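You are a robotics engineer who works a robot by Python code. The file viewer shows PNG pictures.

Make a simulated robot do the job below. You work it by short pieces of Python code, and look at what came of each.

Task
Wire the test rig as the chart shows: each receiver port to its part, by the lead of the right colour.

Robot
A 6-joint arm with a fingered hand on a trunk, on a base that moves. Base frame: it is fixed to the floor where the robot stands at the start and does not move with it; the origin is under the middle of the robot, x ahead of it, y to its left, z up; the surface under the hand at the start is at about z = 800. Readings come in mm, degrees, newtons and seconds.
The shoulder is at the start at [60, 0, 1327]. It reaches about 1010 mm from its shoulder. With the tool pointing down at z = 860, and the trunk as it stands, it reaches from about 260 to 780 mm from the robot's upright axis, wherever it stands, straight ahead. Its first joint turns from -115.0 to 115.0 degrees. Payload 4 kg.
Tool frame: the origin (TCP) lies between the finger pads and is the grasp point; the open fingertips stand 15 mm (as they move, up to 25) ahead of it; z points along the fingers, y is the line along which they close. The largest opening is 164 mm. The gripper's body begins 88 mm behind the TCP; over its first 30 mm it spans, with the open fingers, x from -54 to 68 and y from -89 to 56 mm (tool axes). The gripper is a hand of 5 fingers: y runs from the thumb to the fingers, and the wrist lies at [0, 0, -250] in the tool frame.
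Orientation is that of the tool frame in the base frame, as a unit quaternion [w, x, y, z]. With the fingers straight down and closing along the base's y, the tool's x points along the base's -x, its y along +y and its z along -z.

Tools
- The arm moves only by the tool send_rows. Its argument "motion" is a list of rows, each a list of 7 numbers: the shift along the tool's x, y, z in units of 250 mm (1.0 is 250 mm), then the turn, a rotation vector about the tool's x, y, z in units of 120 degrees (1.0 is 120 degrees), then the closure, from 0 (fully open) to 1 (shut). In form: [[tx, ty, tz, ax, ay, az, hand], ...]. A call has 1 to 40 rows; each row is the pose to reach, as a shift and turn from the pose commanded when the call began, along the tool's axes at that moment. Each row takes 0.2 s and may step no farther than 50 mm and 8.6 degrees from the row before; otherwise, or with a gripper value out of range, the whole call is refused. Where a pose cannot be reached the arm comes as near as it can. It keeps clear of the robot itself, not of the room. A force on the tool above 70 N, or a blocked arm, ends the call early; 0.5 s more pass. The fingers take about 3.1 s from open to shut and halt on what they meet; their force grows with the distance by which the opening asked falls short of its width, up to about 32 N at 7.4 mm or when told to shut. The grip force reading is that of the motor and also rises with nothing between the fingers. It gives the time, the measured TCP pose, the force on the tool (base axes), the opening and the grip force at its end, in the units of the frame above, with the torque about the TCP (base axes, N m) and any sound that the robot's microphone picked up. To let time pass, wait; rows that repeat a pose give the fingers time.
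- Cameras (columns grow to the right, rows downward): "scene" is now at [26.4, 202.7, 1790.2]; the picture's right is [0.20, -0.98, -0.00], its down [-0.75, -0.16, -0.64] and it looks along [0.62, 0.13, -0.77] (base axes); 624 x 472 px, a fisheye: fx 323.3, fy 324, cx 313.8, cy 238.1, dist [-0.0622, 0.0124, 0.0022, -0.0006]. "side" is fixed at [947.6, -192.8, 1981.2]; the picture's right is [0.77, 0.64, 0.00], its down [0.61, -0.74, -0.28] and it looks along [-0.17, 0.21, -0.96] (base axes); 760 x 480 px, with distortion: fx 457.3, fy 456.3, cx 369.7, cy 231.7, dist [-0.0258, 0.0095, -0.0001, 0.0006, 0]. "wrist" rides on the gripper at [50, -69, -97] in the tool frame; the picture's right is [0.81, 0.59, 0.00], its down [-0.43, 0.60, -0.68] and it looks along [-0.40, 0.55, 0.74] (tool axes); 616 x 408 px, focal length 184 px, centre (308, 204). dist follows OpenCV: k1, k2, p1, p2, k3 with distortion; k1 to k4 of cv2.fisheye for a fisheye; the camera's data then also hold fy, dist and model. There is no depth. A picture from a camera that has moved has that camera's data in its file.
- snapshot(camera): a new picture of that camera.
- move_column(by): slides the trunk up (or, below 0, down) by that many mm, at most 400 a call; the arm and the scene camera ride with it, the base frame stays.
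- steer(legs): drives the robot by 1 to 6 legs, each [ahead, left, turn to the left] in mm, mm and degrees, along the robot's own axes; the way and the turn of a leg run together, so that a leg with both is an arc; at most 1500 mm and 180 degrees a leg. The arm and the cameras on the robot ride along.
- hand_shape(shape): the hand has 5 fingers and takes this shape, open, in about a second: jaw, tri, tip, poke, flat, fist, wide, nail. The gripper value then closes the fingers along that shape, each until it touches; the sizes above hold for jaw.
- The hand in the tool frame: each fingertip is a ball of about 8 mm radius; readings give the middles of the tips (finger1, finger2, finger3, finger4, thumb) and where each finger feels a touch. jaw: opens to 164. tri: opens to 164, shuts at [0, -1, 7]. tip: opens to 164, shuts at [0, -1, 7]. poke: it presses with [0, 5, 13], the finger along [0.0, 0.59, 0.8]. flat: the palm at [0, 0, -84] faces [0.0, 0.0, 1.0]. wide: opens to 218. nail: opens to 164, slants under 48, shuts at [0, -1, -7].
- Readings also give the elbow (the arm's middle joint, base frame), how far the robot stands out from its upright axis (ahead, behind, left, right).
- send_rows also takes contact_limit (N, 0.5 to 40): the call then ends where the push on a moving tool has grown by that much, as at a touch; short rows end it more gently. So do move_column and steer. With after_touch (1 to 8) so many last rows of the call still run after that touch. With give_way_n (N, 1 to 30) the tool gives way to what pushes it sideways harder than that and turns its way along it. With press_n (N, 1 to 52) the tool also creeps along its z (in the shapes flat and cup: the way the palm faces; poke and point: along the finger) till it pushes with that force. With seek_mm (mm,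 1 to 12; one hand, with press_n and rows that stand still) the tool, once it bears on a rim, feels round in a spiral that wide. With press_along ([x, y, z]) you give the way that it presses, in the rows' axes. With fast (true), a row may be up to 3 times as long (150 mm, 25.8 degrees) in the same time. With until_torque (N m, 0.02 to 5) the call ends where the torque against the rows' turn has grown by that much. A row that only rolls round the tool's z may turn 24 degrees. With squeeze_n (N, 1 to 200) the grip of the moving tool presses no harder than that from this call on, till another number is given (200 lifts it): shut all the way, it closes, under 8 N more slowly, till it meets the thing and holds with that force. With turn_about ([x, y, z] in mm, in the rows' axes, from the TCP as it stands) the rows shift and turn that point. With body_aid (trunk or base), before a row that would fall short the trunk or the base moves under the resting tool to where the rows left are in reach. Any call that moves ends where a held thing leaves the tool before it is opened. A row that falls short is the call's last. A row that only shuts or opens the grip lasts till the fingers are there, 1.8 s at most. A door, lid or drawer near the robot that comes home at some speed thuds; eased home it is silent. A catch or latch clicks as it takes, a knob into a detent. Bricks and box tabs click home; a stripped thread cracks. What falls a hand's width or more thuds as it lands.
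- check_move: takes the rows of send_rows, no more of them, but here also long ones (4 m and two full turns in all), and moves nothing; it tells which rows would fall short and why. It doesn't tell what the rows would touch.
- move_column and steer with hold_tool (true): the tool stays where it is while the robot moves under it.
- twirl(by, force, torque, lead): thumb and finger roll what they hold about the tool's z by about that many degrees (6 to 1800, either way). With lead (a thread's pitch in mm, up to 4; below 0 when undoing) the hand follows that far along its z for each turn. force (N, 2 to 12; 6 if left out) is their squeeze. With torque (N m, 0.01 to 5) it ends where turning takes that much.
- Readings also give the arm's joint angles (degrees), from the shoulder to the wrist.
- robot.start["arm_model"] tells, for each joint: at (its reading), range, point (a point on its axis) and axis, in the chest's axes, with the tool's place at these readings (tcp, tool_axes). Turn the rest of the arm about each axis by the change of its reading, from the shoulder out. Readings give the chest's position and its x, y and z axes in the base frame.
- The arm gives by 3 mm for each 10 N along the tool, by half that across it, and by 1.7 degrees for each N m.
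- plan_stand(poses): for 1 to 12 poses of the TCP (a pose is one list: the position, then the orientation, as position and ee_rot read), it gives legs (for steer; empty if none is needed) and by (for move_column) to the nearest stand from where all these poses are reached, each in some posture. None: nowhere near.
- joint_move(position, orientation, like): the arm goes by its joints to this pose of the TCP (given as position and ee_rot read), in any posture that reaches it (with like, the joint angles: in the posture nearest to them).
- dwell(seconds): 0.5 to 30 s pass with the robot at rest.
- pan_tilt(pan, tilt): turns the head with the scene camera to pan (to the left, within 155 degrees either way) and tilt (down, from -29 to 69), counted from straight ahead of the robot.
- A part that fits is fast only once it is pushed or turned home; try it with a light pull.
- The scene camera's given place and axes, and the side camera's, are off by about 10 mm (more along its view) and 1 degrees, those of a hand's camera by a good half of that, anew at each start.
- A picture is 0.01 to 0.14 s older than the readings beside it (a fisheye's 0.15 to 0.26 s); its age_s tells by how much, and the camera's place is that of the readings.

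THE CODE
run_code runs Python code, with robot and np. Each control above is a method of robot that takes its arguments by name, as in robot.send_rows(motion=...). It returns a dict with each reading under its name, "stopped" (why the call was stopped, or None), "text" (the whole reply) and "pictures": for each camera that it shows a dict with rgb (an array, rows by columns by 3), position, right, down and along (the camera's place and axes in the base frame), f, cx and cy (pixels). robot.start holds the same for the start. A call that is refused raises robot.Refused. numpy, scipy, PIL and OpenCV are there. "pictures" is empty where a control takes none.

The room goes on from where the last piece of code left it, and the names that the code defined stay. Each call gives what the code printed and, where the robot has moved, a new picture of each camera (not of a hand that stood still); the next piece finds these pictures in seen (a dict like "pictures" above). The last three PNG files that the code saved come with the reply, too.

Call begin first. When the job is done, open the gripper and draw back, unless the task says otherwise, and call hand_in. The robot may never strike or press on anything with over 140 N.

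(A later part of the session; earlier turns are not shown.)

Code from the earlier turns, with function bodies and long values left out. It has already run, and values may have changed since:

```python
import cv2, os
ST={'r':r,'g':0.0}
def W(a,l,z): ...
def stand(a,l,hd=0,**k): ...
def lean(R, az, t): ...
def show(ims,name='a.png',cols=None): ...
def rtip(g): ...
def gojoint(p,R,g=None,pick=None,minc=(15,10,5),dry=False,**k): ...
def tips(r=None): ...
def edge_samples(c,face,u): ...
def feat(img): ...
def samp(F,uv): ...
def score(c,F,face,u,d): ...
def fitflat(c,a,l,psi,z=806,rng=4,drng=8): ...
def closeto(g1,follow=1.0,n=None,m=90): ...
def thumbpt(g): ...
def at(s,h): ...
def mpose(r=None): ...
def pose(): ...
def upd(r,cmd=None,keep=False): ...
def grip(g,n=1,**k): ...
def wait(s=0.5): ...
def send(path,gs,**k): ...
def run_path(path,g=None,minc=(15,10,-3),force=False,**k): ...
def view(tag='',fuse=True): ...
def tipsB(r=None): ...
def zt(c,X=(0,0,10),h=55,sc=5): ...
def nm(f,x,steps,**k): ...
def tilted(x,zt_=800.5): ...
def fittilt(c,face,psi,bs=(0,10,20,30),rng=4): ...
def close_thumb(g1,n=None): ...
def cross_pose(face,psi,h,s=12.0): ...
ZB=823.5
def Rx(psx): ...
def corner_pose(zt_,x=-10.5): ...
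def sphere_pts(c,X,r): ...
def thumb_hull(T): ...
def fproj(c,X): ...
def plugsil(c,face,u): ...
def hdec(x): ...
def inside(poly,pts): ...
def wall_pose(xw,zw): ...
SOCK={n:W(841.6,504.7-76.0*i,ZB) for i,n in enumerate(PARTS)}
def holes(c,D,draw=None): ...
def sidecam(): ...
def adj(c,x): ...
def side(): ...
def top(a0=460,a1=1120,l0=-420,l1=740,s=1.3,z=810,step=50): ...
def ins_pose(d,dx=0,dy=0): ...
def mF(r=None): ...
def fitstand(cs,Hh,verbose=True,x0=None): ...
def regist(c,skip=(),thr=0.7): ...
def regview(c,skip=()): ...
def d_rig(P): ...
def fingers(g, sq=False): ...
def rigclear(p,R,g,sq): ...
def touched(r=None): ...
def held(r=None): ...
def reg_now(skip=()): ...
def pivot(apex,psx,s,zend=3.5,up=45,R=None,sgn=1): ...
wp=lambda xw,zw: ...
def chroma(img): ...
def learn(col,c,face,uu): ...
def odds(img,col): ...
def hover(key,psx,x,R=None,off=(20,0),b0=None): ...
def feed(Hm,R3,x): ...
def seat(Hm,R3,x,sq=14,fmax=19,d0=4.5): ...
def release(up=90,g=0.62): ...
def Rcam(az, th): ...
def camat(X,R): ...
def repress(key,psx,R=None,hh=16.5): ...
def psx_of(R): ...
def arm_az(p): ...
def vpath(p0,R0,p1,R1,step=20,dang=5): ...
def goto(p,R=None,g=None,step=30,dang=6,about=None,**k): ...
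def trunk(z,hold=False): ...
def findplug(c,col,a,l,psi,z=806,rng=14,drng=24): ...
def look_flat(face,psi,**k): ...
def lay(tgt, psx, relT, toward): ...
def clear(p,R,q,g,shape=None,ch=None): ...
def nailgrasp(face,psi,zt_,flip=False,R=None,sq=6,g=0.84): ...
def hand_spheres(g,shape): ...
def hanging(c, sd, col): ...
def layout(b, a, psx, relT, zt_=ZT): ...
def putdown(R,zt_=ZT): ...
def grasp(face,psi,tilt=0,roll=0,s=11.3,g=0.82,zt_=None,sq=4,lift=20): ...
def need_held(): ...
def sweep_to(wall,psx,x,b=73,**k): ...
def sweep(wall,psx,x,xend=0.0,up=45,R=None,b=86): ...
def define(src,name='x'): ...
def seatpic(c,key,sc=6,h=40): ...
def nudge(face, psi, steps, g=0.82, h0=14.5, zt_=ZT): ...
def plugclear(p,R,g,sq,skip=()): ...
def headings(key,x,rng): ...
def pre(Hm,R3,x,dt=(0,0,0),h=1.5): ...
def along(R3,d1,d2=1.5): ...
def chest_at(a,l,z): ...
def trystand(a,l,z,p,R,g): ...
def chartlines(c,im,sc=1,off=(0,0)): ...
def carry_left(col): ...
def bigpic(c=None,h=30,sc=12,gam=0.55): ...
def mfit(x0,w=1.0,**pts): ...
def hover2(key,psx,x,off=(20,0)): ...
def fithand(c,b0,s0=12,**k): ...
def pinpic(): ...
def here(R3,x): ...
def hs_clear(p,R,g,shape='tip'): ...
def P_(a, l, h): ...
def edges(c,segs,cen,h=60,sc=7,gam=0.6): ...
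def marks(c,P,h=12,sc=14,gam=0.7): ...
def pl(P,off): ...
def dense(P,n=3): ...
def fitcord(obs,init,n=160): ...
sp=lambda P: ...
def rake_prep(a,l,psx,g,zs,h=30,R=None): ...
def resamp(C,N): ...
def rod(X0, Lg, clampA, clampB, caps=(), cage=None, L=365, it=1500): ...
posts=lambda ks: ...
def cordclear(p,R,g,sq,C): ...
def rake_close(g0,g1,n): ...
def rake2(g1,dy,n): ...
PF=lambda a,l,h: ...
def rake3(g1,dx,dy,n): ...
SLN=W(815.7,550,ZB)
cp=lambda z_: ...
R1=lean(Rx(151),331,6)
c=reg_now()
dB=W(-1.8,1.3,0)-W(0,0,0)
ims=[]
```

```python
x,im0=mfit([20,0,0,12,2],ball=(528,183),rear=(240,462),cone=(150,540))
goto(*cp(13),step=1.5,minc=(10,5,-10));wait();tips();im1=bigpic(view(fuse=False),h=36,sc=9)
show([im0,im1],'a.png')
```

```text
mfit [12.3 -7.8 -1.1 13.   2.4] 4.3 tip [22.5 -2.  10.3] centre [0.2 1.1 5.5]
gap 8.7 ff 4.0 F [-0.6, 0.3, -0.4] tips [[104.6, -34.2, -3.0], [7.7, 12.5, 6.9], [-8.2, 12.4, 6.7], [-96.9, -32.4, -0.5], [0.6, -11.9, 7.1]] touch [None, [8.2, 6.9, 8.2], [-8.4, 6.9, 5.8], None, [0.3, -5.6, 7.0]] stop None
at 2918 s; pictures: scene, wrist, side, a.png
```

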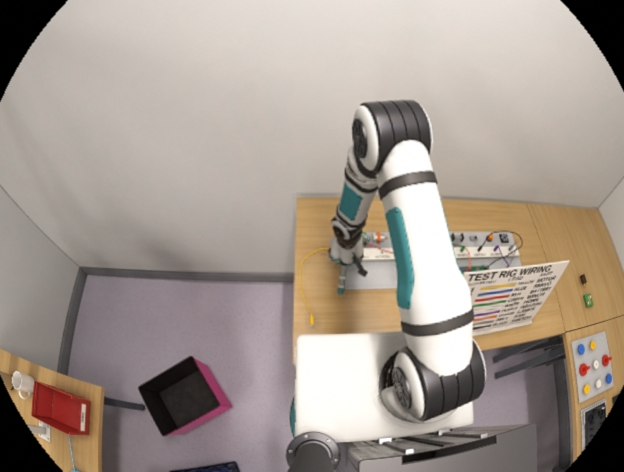

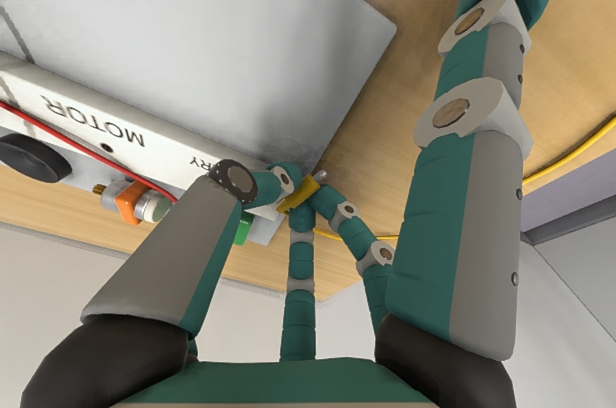

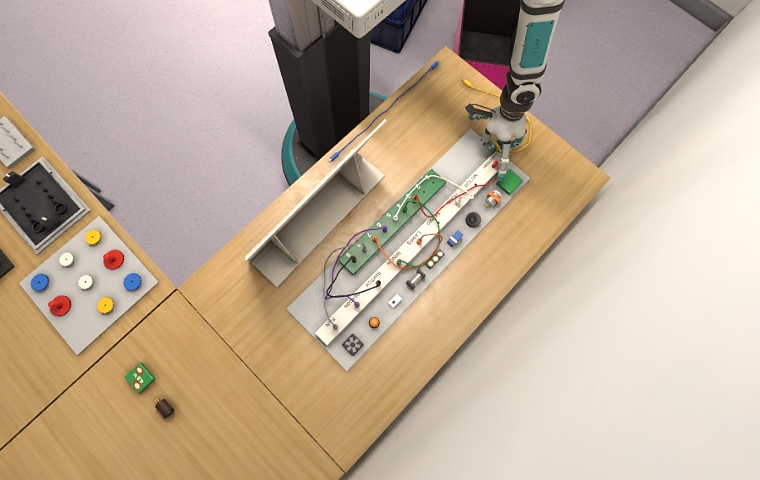

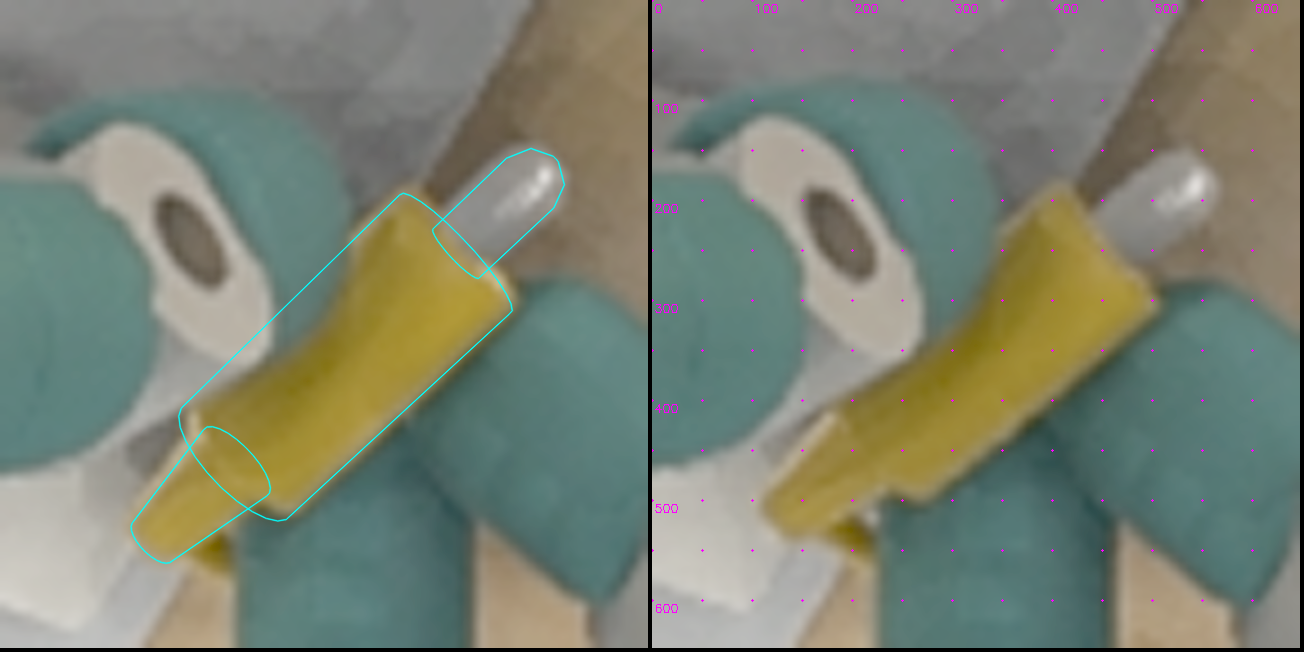

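```python
xc=-8.8;yc=2.0
cp=lambda z_:(SLN+dB-R1@np.array([xc,yc,z_]),R1)
goto(*cp(15),step=1.5,minc=(10,5,-10));ims=[]
for z_ in (10.5,9,7.5):
    goto(*cp(z_),step=1.0,contact_limit=12,minc=(10,5,-10));wait();tips();F=mF();print('  tool frame F',R1.T@F)
    ims.append(bigpic(view(fuse=False),h=36,sc=9))
    if F[2]>10 or abs((R1.T@F)[1])>3: break
show(ims,'a.png')
```

```text
gap 8.7 ff 4.6 F [0.7, -0.2, 0.3] tips [[104.6, -34.2, -3.0], [7.7, 12.5, 6.9], [-8.2, 12.4, 6.7], [-96.9, -32.4, -0.5], [0.6, -11.9, 7.1]] touch [None, [8.2, 6.1, 7.6], [-8.4, 7.1, 6.2], None, [0.4, -5.8, 6.2]] stop None
  tool frame F [ 0.1  0.  -0.5]
gap 8.7 ff 4.3 F [-0.7, 0.6, 2.0] tips [[104.6, -34.2, -3.0], [7.7, 12.5, 6.9], [-8.2, 12.4, 6.7], [-96.9, -32.4, -0.5], [0.6, -11.9, 7.1]] touch [None, [6.4, 5.9, 7.8], [-7.5, 5.8, 6.6], None, [-0.1, -5.5, 6.6]] stop None
  tool frame F [ 0.2  0.3 -2.1]
gap 8.7 ff 4.0 F [-2.8, 0.3, 1.6] tips [[104.6, -34.2, -3.0], [7.7, 12.5, 6.9], [-7.5, 11.8, 6.9], [-96.9, -32.4, -0.5], [0.6, -11.9, 7.1]] touch [None, [7.0, 7.4, 8.1], [-5.8, 5.9, 5.6], None, [-0.4, -6.0, 5.7]] stop None
  tool frame F [ 1.1 -0.7 -1.7]
at 2927 s; pictures: scene, wrist, side, a.png
```

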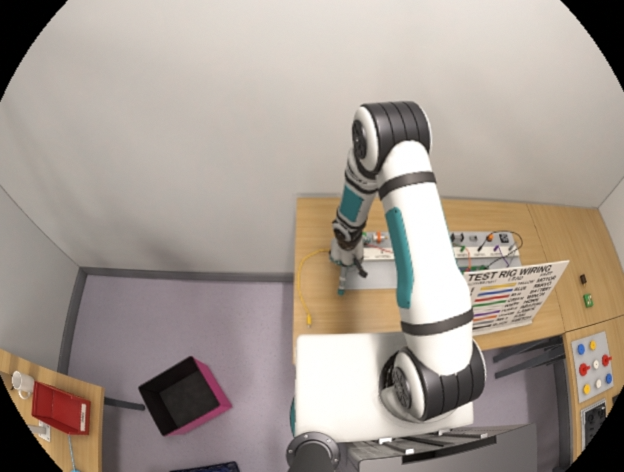

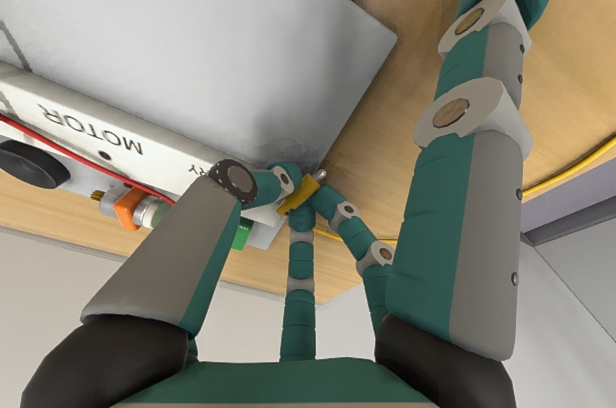

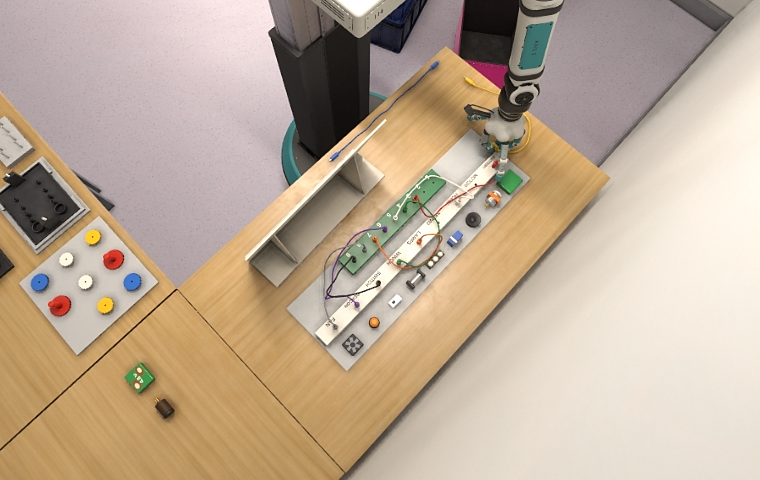

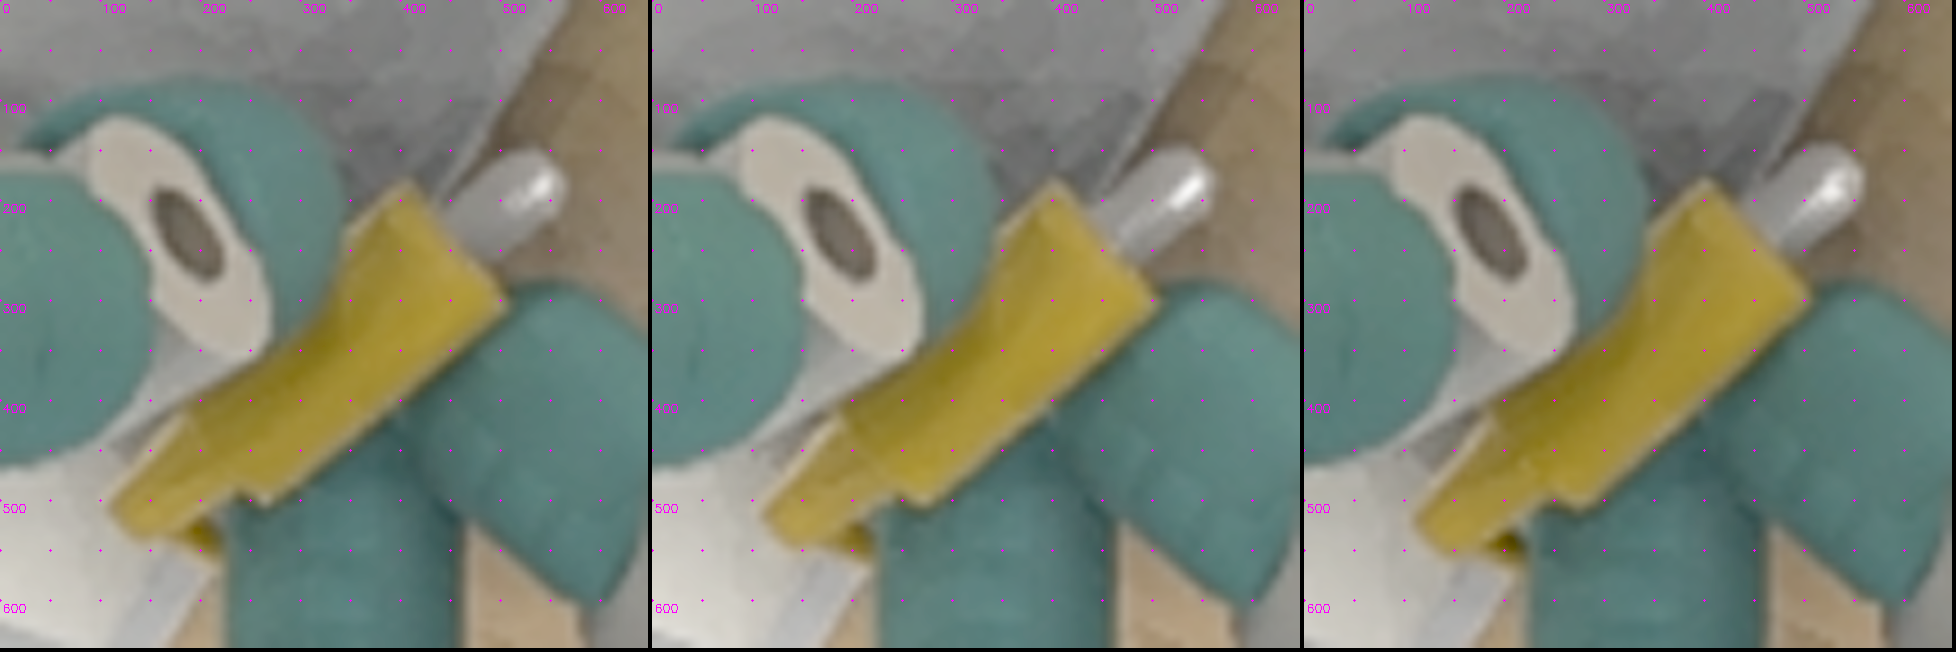

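```python
ims=[]
for z_ in (6,4.5,3.2):
    goto(*cp(z_),step=1.0,contact_limit=12,minc=(10,5,-10));wait();tips();F=mF();print('  tool frame F',R1.T@F)
    ims.append(bigpic(view(fuse=False),h=36,sc=9))
    if F[2]>8 or abs((R1.T@F)[1])>3 or ST['r']['finger_gap']<6: break
show(ims,'a.png')
```

```text
gap 8.7 ff 4.8 F [-0.5, 0.7, 1.2] tips [[104.6, -34.2, -3.0], [7.7, 12.5, 6.9], [-6.9, 12.4, 6.0], [-96.9, -32.4, -0.5], [0.6, -11.9, 7.1]] touch [None, [7.1, 6.8, 8.3], [-5.6, 6.9, 3.6], None, [0.6, -5.9, 5.1]] stop None
  tool frame F [ 0.1 -0.8 -1.6]
gap 8.7 ff 4.0 F [-1.1, 0.8, 1.2] tips [[104.6, -34.2, -3.0], [7.7, 12.5, 6.9], [-6.8, 11.3, 5.6], [-96.9, -32.4, -0.5], [0.6, -11.9, 7.1]] touch [None, [5.5, 6.9, 8.9], [-3.7, 5.7, 4.5], None, [1.0, -6.4, 6.1]] stop None
  tool frame F [ 1.  -0.5 -1.1]
gap 8.7 ff 4.0 F [-0.5, 0.4, 2.5] tips [[104.6, -34.2, -3.0], [7.7, 12.5, 6.9], [-6.8, 11.3, 5.6], [-96.9, -32.4, -0.5], [0.6, -11.9, 7.1]] touch [None, [6.5, 6.8, 7.7], [-4.1, 5.6, 4.5], None, [0.9, -5.7, 5.8]] stop None
  tool frame F [ 1.   0.2 -2.9]
at 2935 s; pictures: scene, wrist, side, a.png
```

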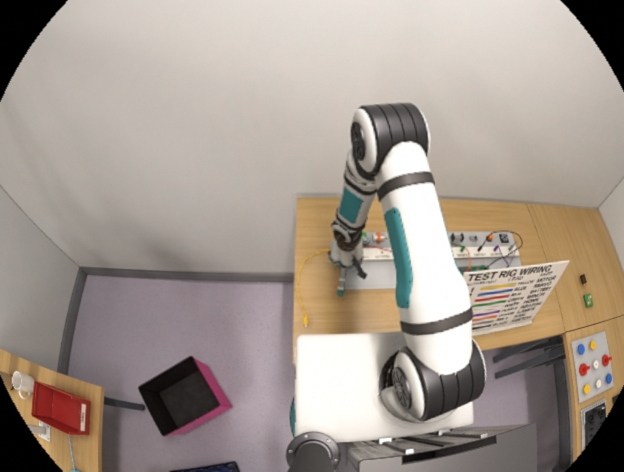

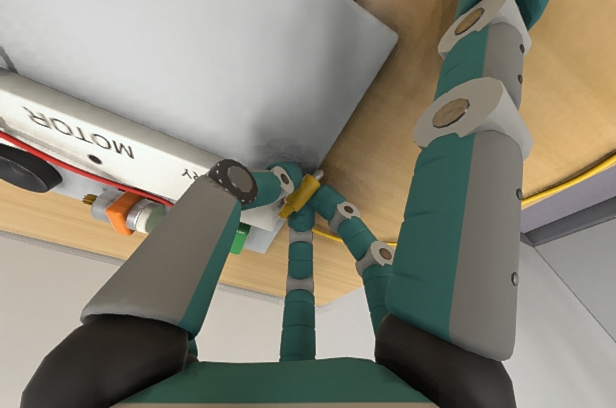

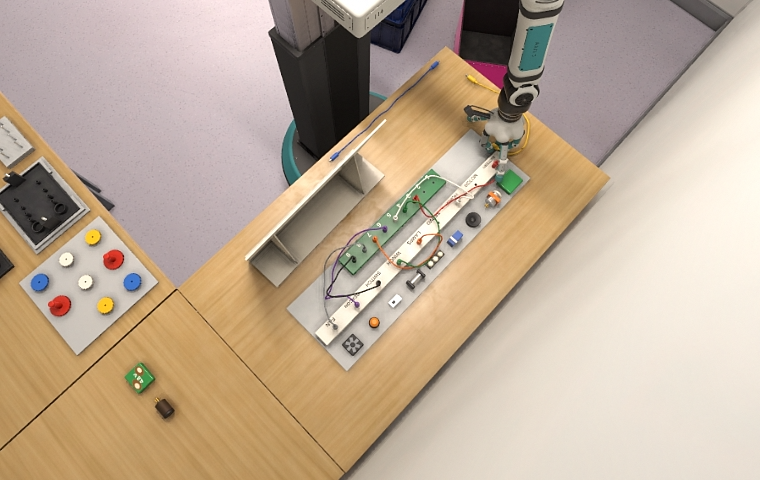

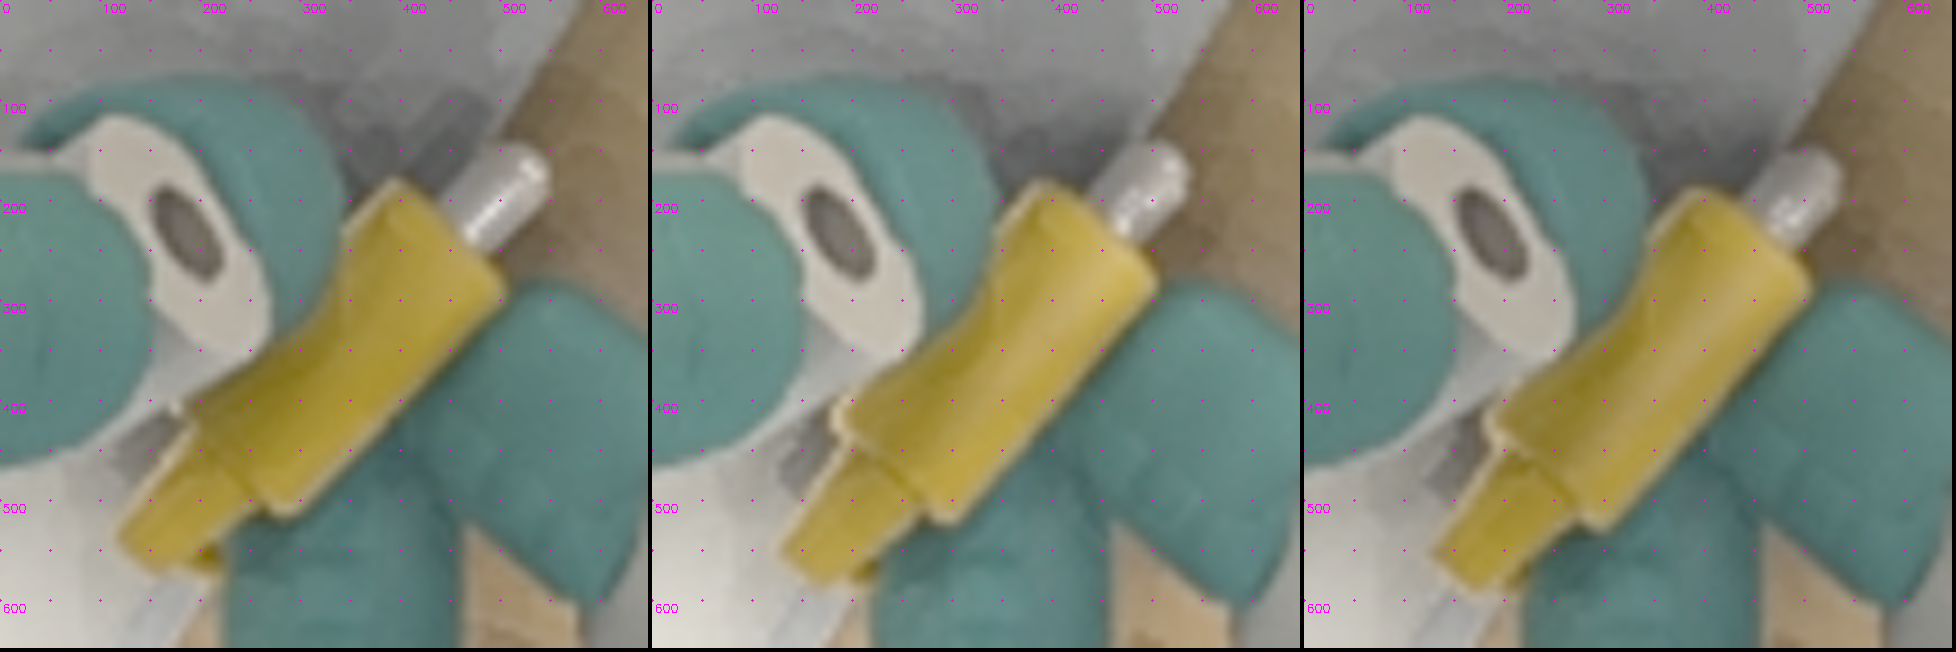

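```python
x,im0=mfit([42,0,0,13,2],ball=(503,180),rear=(246,478),cone=(156,572))
goto(*cp(15),step=3,minc=(10,5,-10));goto(*cp(65),step=8);need_held()
SLF=W(859,538,ZB);R2=Rx(180);f_,u_=hdec(x);hc=f_+7.5*u_
wp=lambda xw,zw:(SLF-R2@np.array([xw,0,zw]),R2)
for xw,zw in ((hc[0]+6.5,17.6),(6,19)): print(rigclear(*wp(xw,zw),1,True),plugclear(*wp(xw,zw),1,True))
goto(*wp(hc[0]+6.5,65),step=8,dang=4);goto(*wp(hc[0]+6.5,45),step=6);c=reg_now()
segsF=[(W(859,551,ZB),W(859,420,ZB)),(W(815.7,551,ZB),W(859,551,ZB))]
show([im0,edges(c,segsF,SLF,h=70,sc=5),bigpic(view(fuse=False),h=36,sc=8)],'a.png');tips()
```

```text
mfit [44.   3.9 -2.  12.6  2.1] 3.5 tip [17.6  2.3 20.7] centre [1.4 0.8 5.1]
[ 1.6 19.9] 23.4
[ 3.5 25. ] 7.5
reg None
gap 8.6 ff 4.0 F [0.8, -0.3, 0.2] tips [[104.6, -34.2, -3.0], [7.7, 12.5, 6.9], [-6.8, 11.3, 5.6], [-96.9, -32.4, -0.5], [0.6, -11.9, 7.1]] touch [None, [5.9, 7.2, 7.7], [-4.3, 5.9, 4.3], None, [1.8, -5.7, 5.7]] stop None
at 2945 s; pictures: scene, wrist, side, a.png
```

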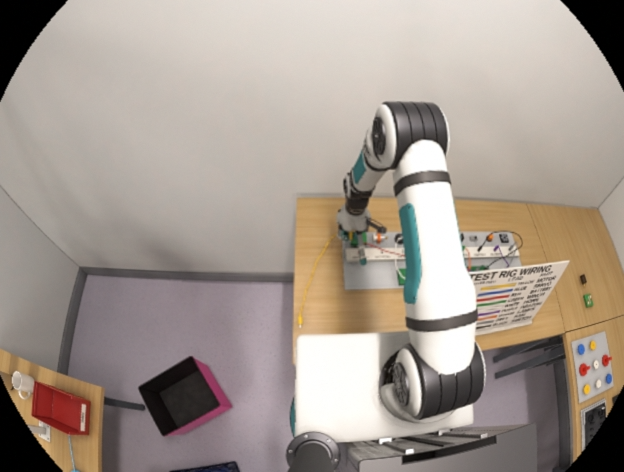

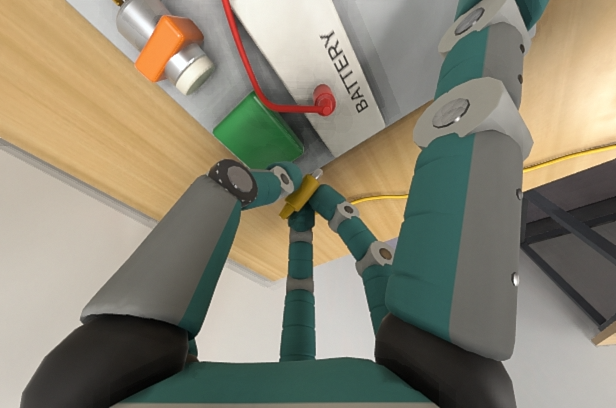

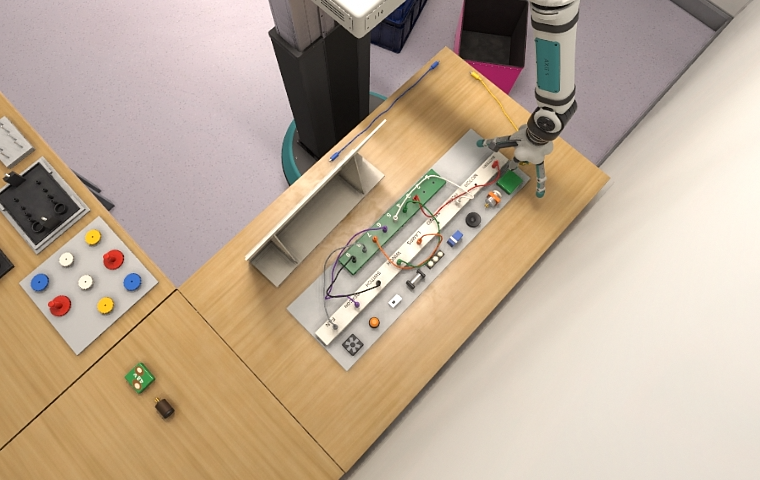

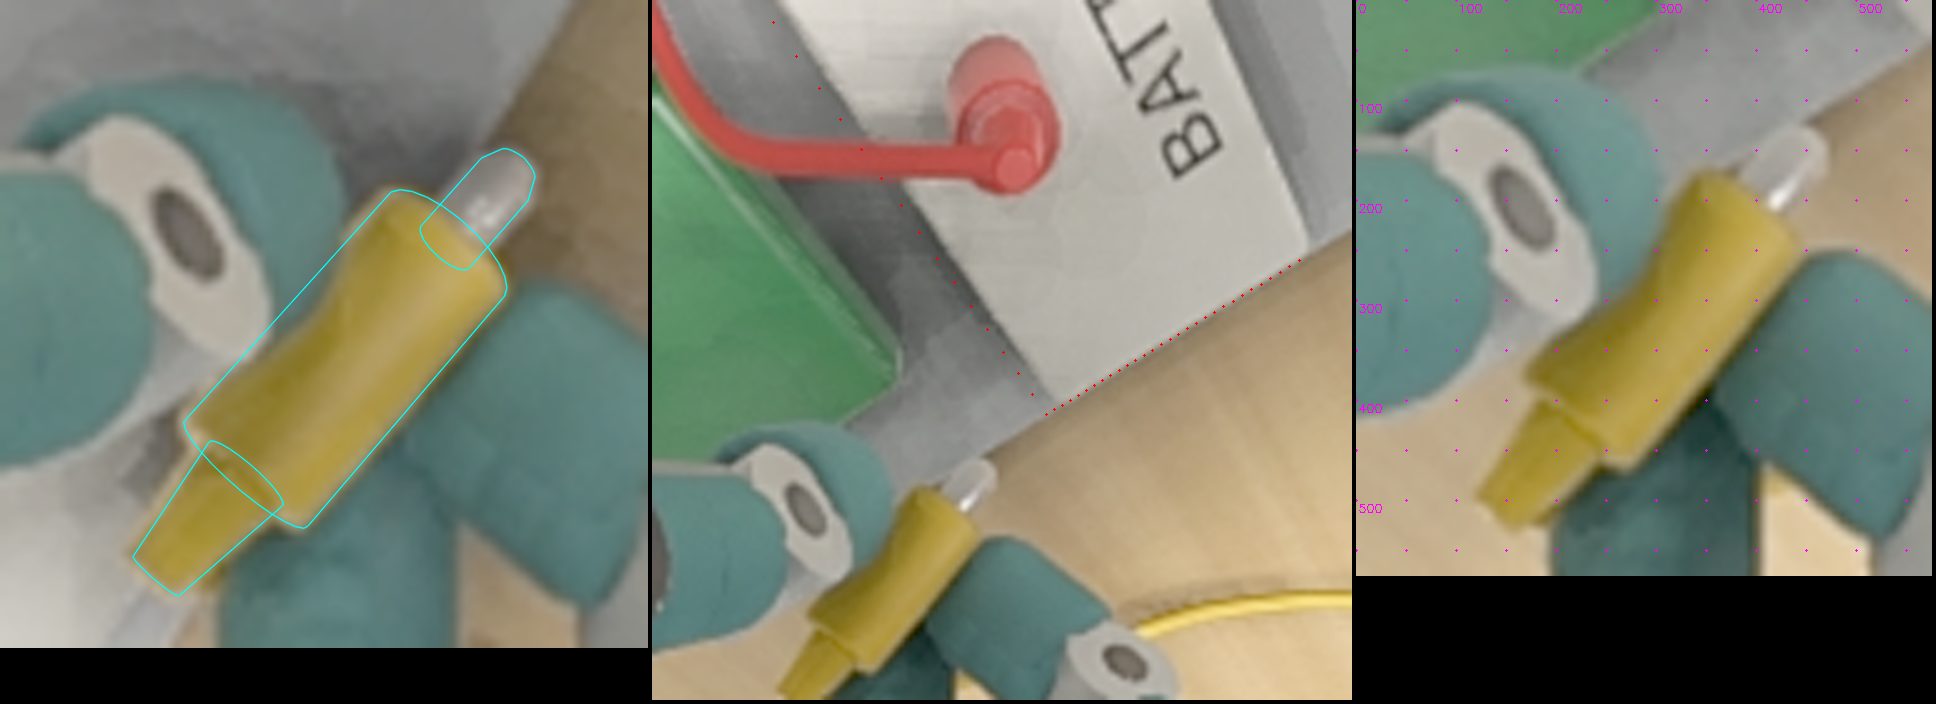

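```python
show([top(520,1000,420,780,s=2,z=805)],'a.png')
```

```text
at 2945 s; pictures: a.png
```

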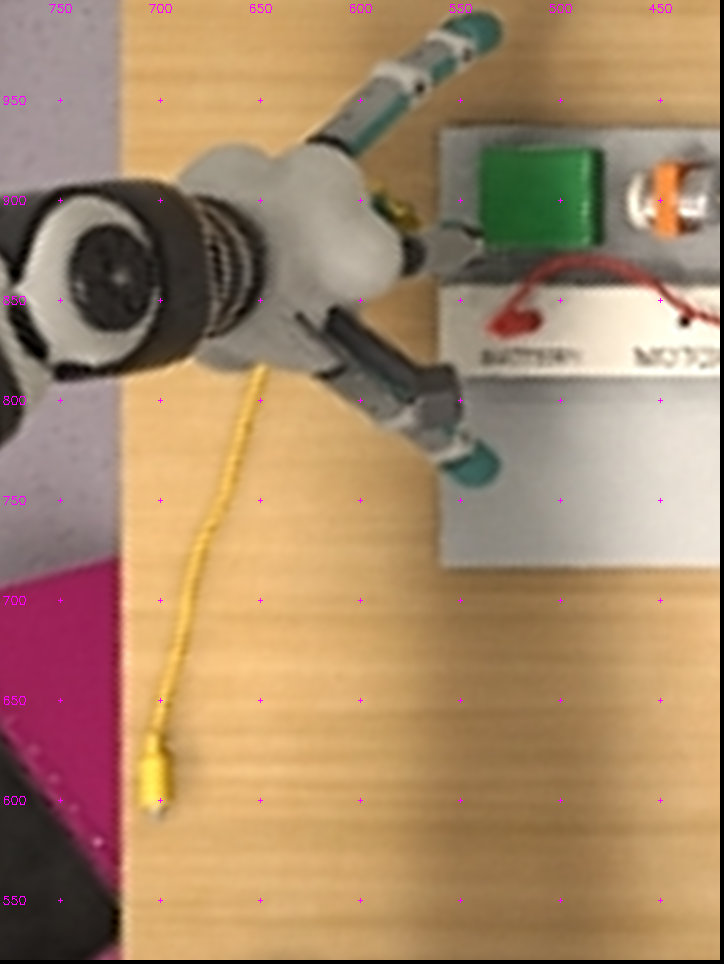

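```python
p,R=pose();goto(W(880,520,920),R,step=14);goto(W(900,400,930),R,step=12);goto(W(905,345,930),R,step=7);need_held()
im0=top(520,1000,300,780,s=1.3,z=805)
goto(W(885,520,930),R,step=16);need_held()
x1,im=sweep_to(W(857,538,ZB),180,x,b=82,up=55)
show([im0,im,top(520,1000,420,780,s=1.3,z=805)],'a.png');tips()
```

```text
reg None
hc [15.8  2.2 19. ] z0 17.6 xend 6.7 rig clear [ 1.6 21.7] [ 3.1 24.6]
gap 6.7 ff 2.8 F [0.4, 0.4, -0.2] tips [[103.3, -33.2, -2.0], [6.5, 11.2, 5.3], [-7.9, 7.2, 5.6], [-101.7, -33.0, -2.2], [0.3, -8.2, 5.8]] touch [None, [4.0, 7.2, 6.1], None, None, [0.6, -4.9, 5.6]] stop None
at 2964 s; pictures: scene, wrist, side, a.png
```

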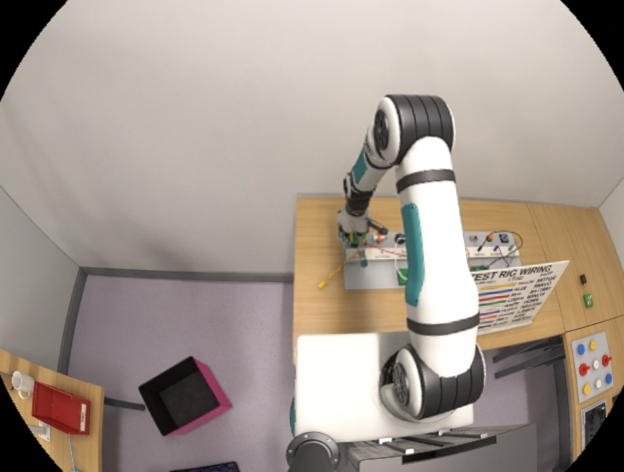

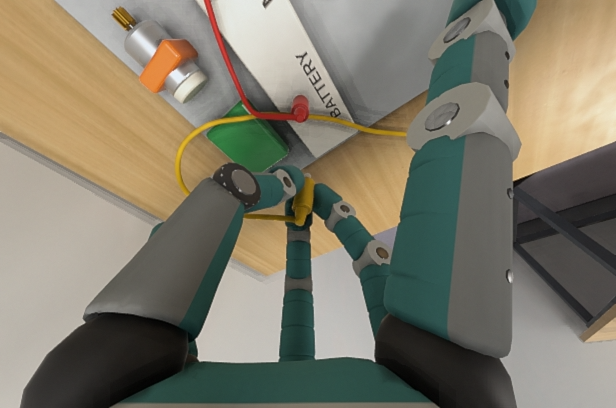

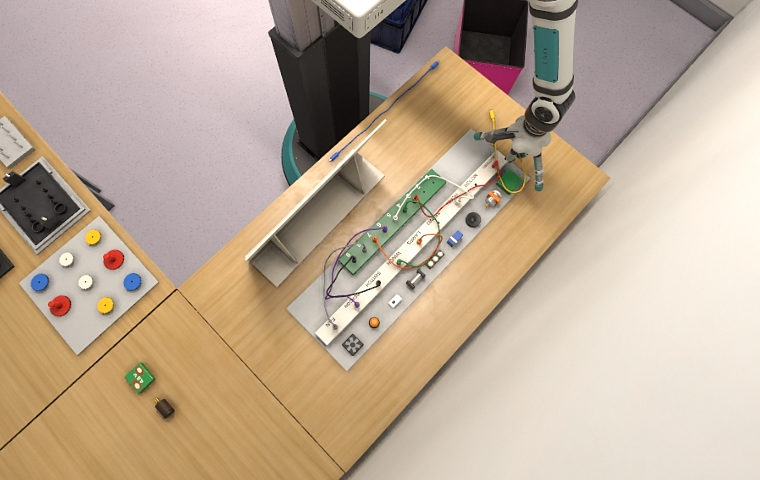

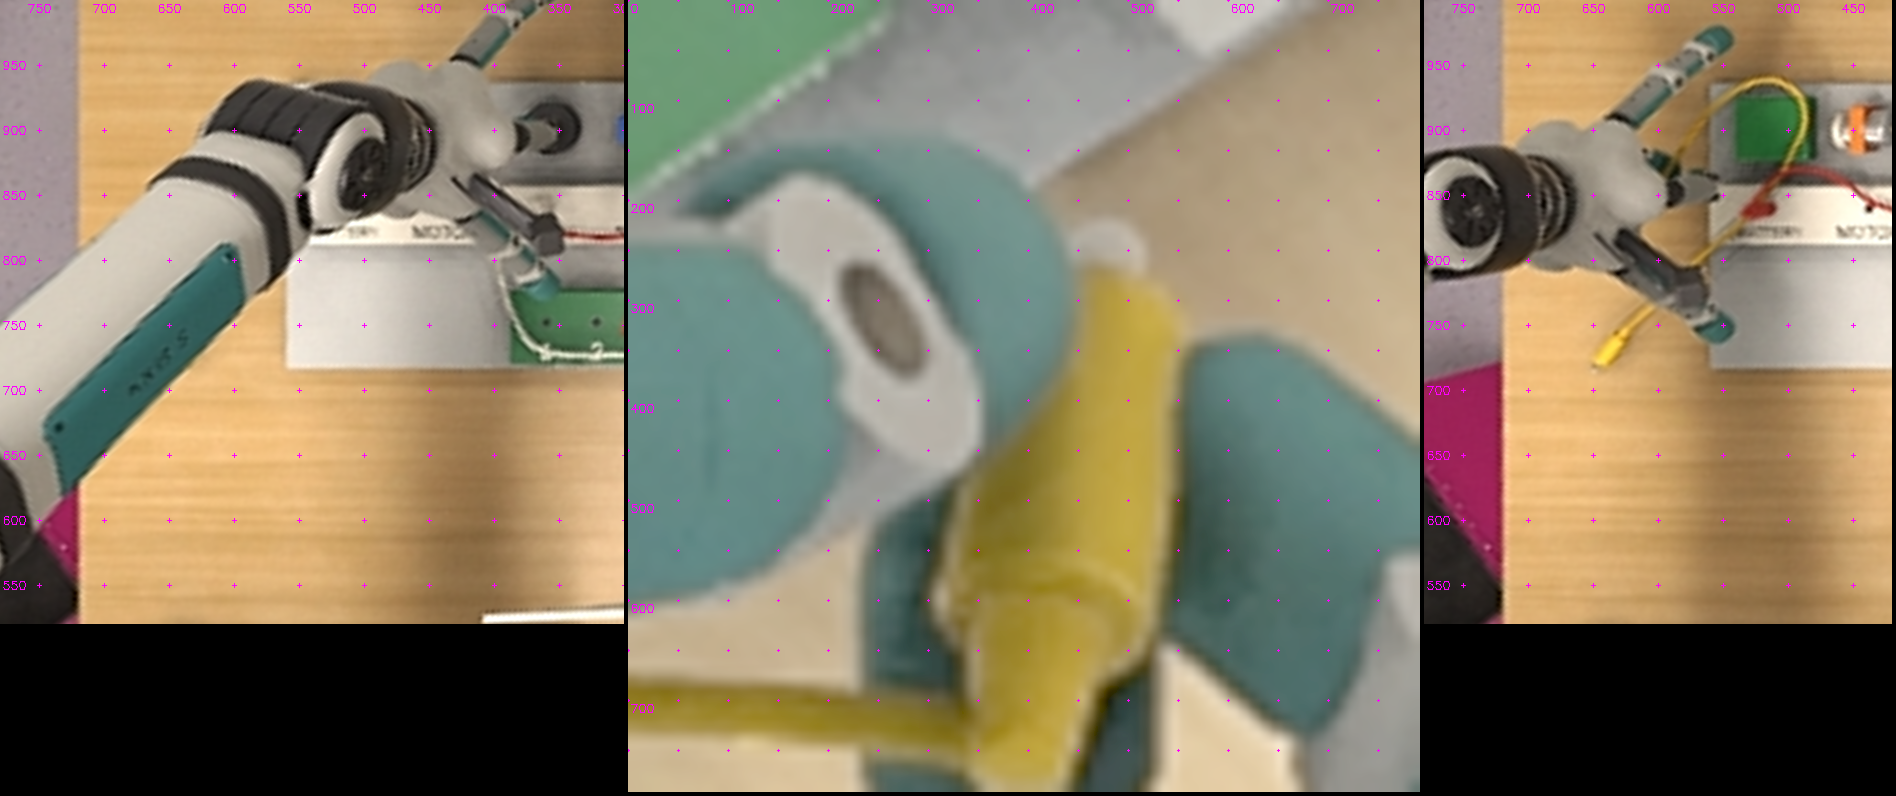

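```python
x,im0=mfit([78,0,-2,12,3],w=0.3,ball=(482,252),rear=(415,620),cone=(394,765))
r=grip(1.0,2);tips();r=grip(1.0,2);tips()
show([im0,bigpic(view(fuse=False),h=36,sc=11)],'a.png')
headings(1,x,[90,100,135,180,225,255,270,285]);print();headings('MOTOR',x,[150,165,180,195,210,225,240,255,270,285])
```

```text
mfit [79.2 -3.5 -2.6  9.7  3.5] 1.5 tip [ 6.3  1.  25.4] centre [2.6 2.2 6. ]
gap 6.7 ff 3.5 F [-0.7, -0.2, -0.5] tips [[103.3, -33.2, -2.0], [6.5, 11.2, 5.3], [-7.9, 7.2, 5.6], [-101.7, -33.0, -2.2], [0.3, -8.2, 5.8]] touch [None, [3.3, 6.9, 5.8], None, None, [1.5, -5.0, 6.3]] stop None
gap 6.7 ff 3.5 F [-0.3, 0.6, 0.4] tips [[103.3, -33.2, -2.0], [6.5, 11.2, 5.3], [-7.9, 7.2, 5.6], [-101.7, -33.0, -2.2], [0.3, -8.2, 5.8]] touch [None, [2.8, 7.4, 6.0], None, None, [0.7, -4.8, 6.1]] stop None
90 plugs [22.1, 23.2, 23.2, 23.2] splayed [np.float64(2.8), np.float64(16.9)]
100 plugs [5.8, 4.1, 4.1, 4.1] splayed [np.float64(2.7), np.float64(4.1)]
135 plugs [27.0, 27.0, 23.5, 18.0] splayed [np.float64(9.4), np.float64(16.2)]
180 plugs [16.7, 14.7, 10.8, 5.3] splayed [np.float64(2.7), np.float64(13.9)]
225 plugs [26.9, 30.8, 30.8, 30.8] splayed [np.float64(2.7), np.float64(10.3)]
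255 plugs [4.7, -5.8, -5.8, -5.8] splayed [np.float64(2.7), np.float64(-5.8)]
270 plugs [20.0, 24.0, 20.7, 15.1] splayed [np.float64(5.6), np.float64(20.0)]
285 plugs [29.7, 29.3, 26.2, 21.4] splayed [np.float64(3.5), np.float64(15.7)]

150 plugs [21.2, 20.4, 16.6, 11.2] splayed [np.float64(2.2), np.float64(15.3)]
165 plugs [19.5, 17.2, 14.1, 9.2] splayed [np.float64(3.3), np.float64(24.1)]
180 plugs [16.7, 14.7, 10.8, 5.3] splayed [np.float64(8.6), np.float64(17.7)]
195 plugs [22.5, 20.3, 17.5, 12.9] splayed [np.float64(2.7), np.float64(15.7)]
210 plugs [20.1, 18.7, 15.1, 9.9] splayed [np.float64(2.8), np.float64(15.7)]
225 plugs [18.9, 17.3, 13.6, 8.3] splayed [np.float64(5.3), np.float64(18.7)]
240 plugs [9.6, 15.9, 15.9, 15.9] splayed [np.float64(2.2), np.float64(13.3)]
255 plugs [5.5, 12.8, 12.8, 12.8] splayed [np.float64(2.2), np.float64(9.9)]
270 plugs [20.0, 24.8, 24.8, 24.8] splayed [np.float64(2.3), np.float64(12.2)]
285 plugs [9.8, 15.6, 15.6, 15.6] splayed [np.float64(2.2), np.float64(13.0)]
at 2965 s; pictures: scene, wrist, side, a.png
```

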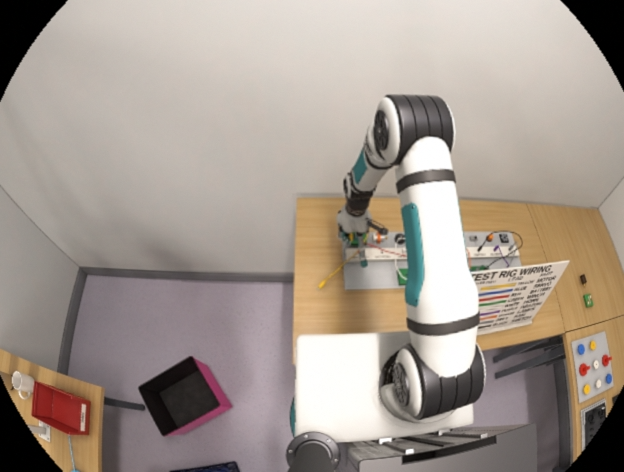

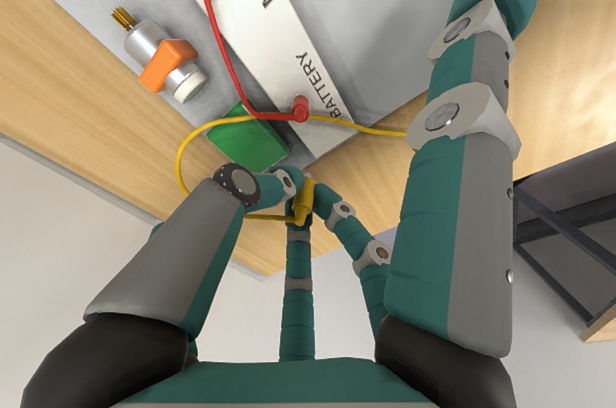

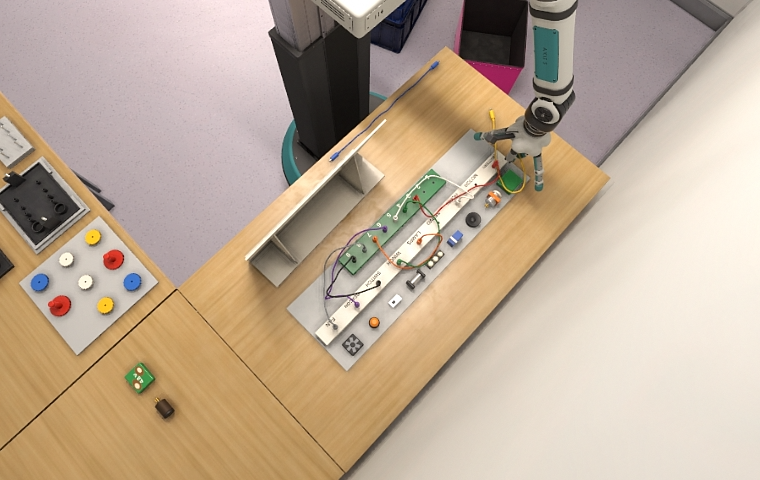

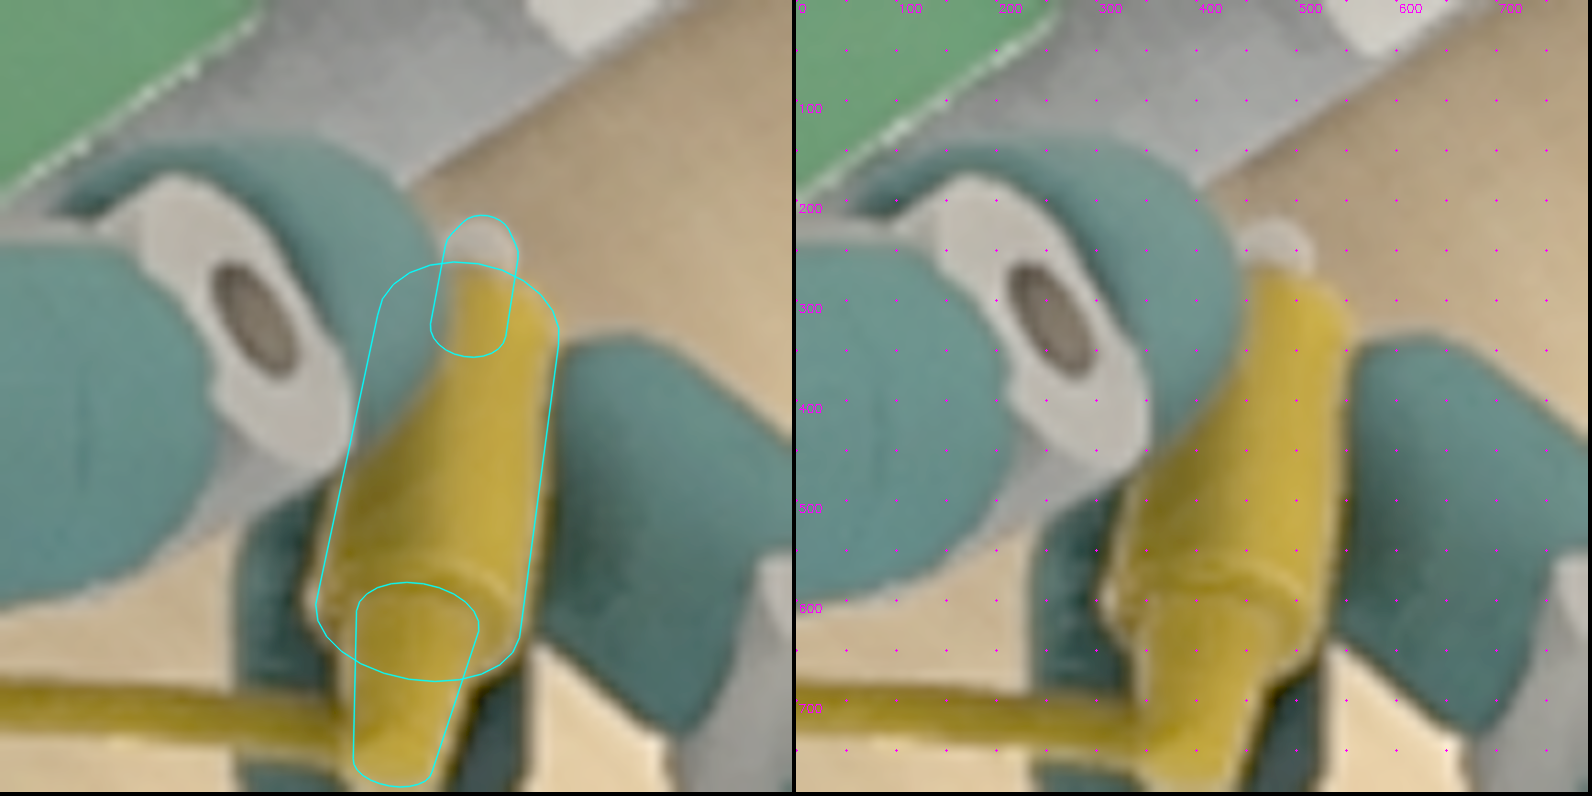

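```python
p,R=pose();goto(W(860,530,970),R,step=8);tips()
stand(300,195,hold_tool=True);tips()
goto(W(800,440,975),Rx(235),step=8,dang=4);goto(W(757,385,960),Rx(270),step=8,dang=4);tips();print(ST['r']['joint angles'])
c=view();show([cv2.resize(c['rgb'],None,fx=1.5,fy=1.5,interpolation=cv2.INTER_CUBIC),bigpic(c,h=36,sc=9)],'a.png')
```

```text
gap 6.0 ff 3.2 F [0.1, 0.4, 0.1] tips [[103.3, -33.2, -2.0], [6.5, 11.2, 5.3], [-8.4, 8.3, 6.1], [-101.7, -33.0, -2.2], [0.3, -8.2, 5.8]] touch [None, [1.5, 7.5, 6.6], None, None, [1.1, -5.7, 6.2]] stop None
stand [300.8 197.8] 0.9000000000000004 None
gap 6.0 ff 3.6 F [-0.9, -0.3, -0.8] tips [[103.3, -33.2, -2.0], [6.5, 11.2, 5.3], [-8.4, 8.3, 6.1], [-101.7, -33.0, -2.2], [0.3, -8.2, 5.8]] touch [None, [2.0, 7.9, 6.2], None, None, [1.0, -4.4, 5.3]] stop None
gap 4.8 ff 2.6 F [0.9, 0.3, -1.0] tips [[103.3, -33.2, -2.0], [7.9, 9.5, 6.4], [-6.8, 8.0, 5.8], [-101.7, -33.0, -2.2], [0.9, -8.0, 6.1]] touch [None, [3.6, 7.2, 6.7], None, None, [0.6, -4.6, 6.2]] stop None
[-24.6, 37.2, 0.0, 120.1, -0.3, 22.8, -154.3]
at 2980 s; pictures: scene, wrist, side, a.png
```

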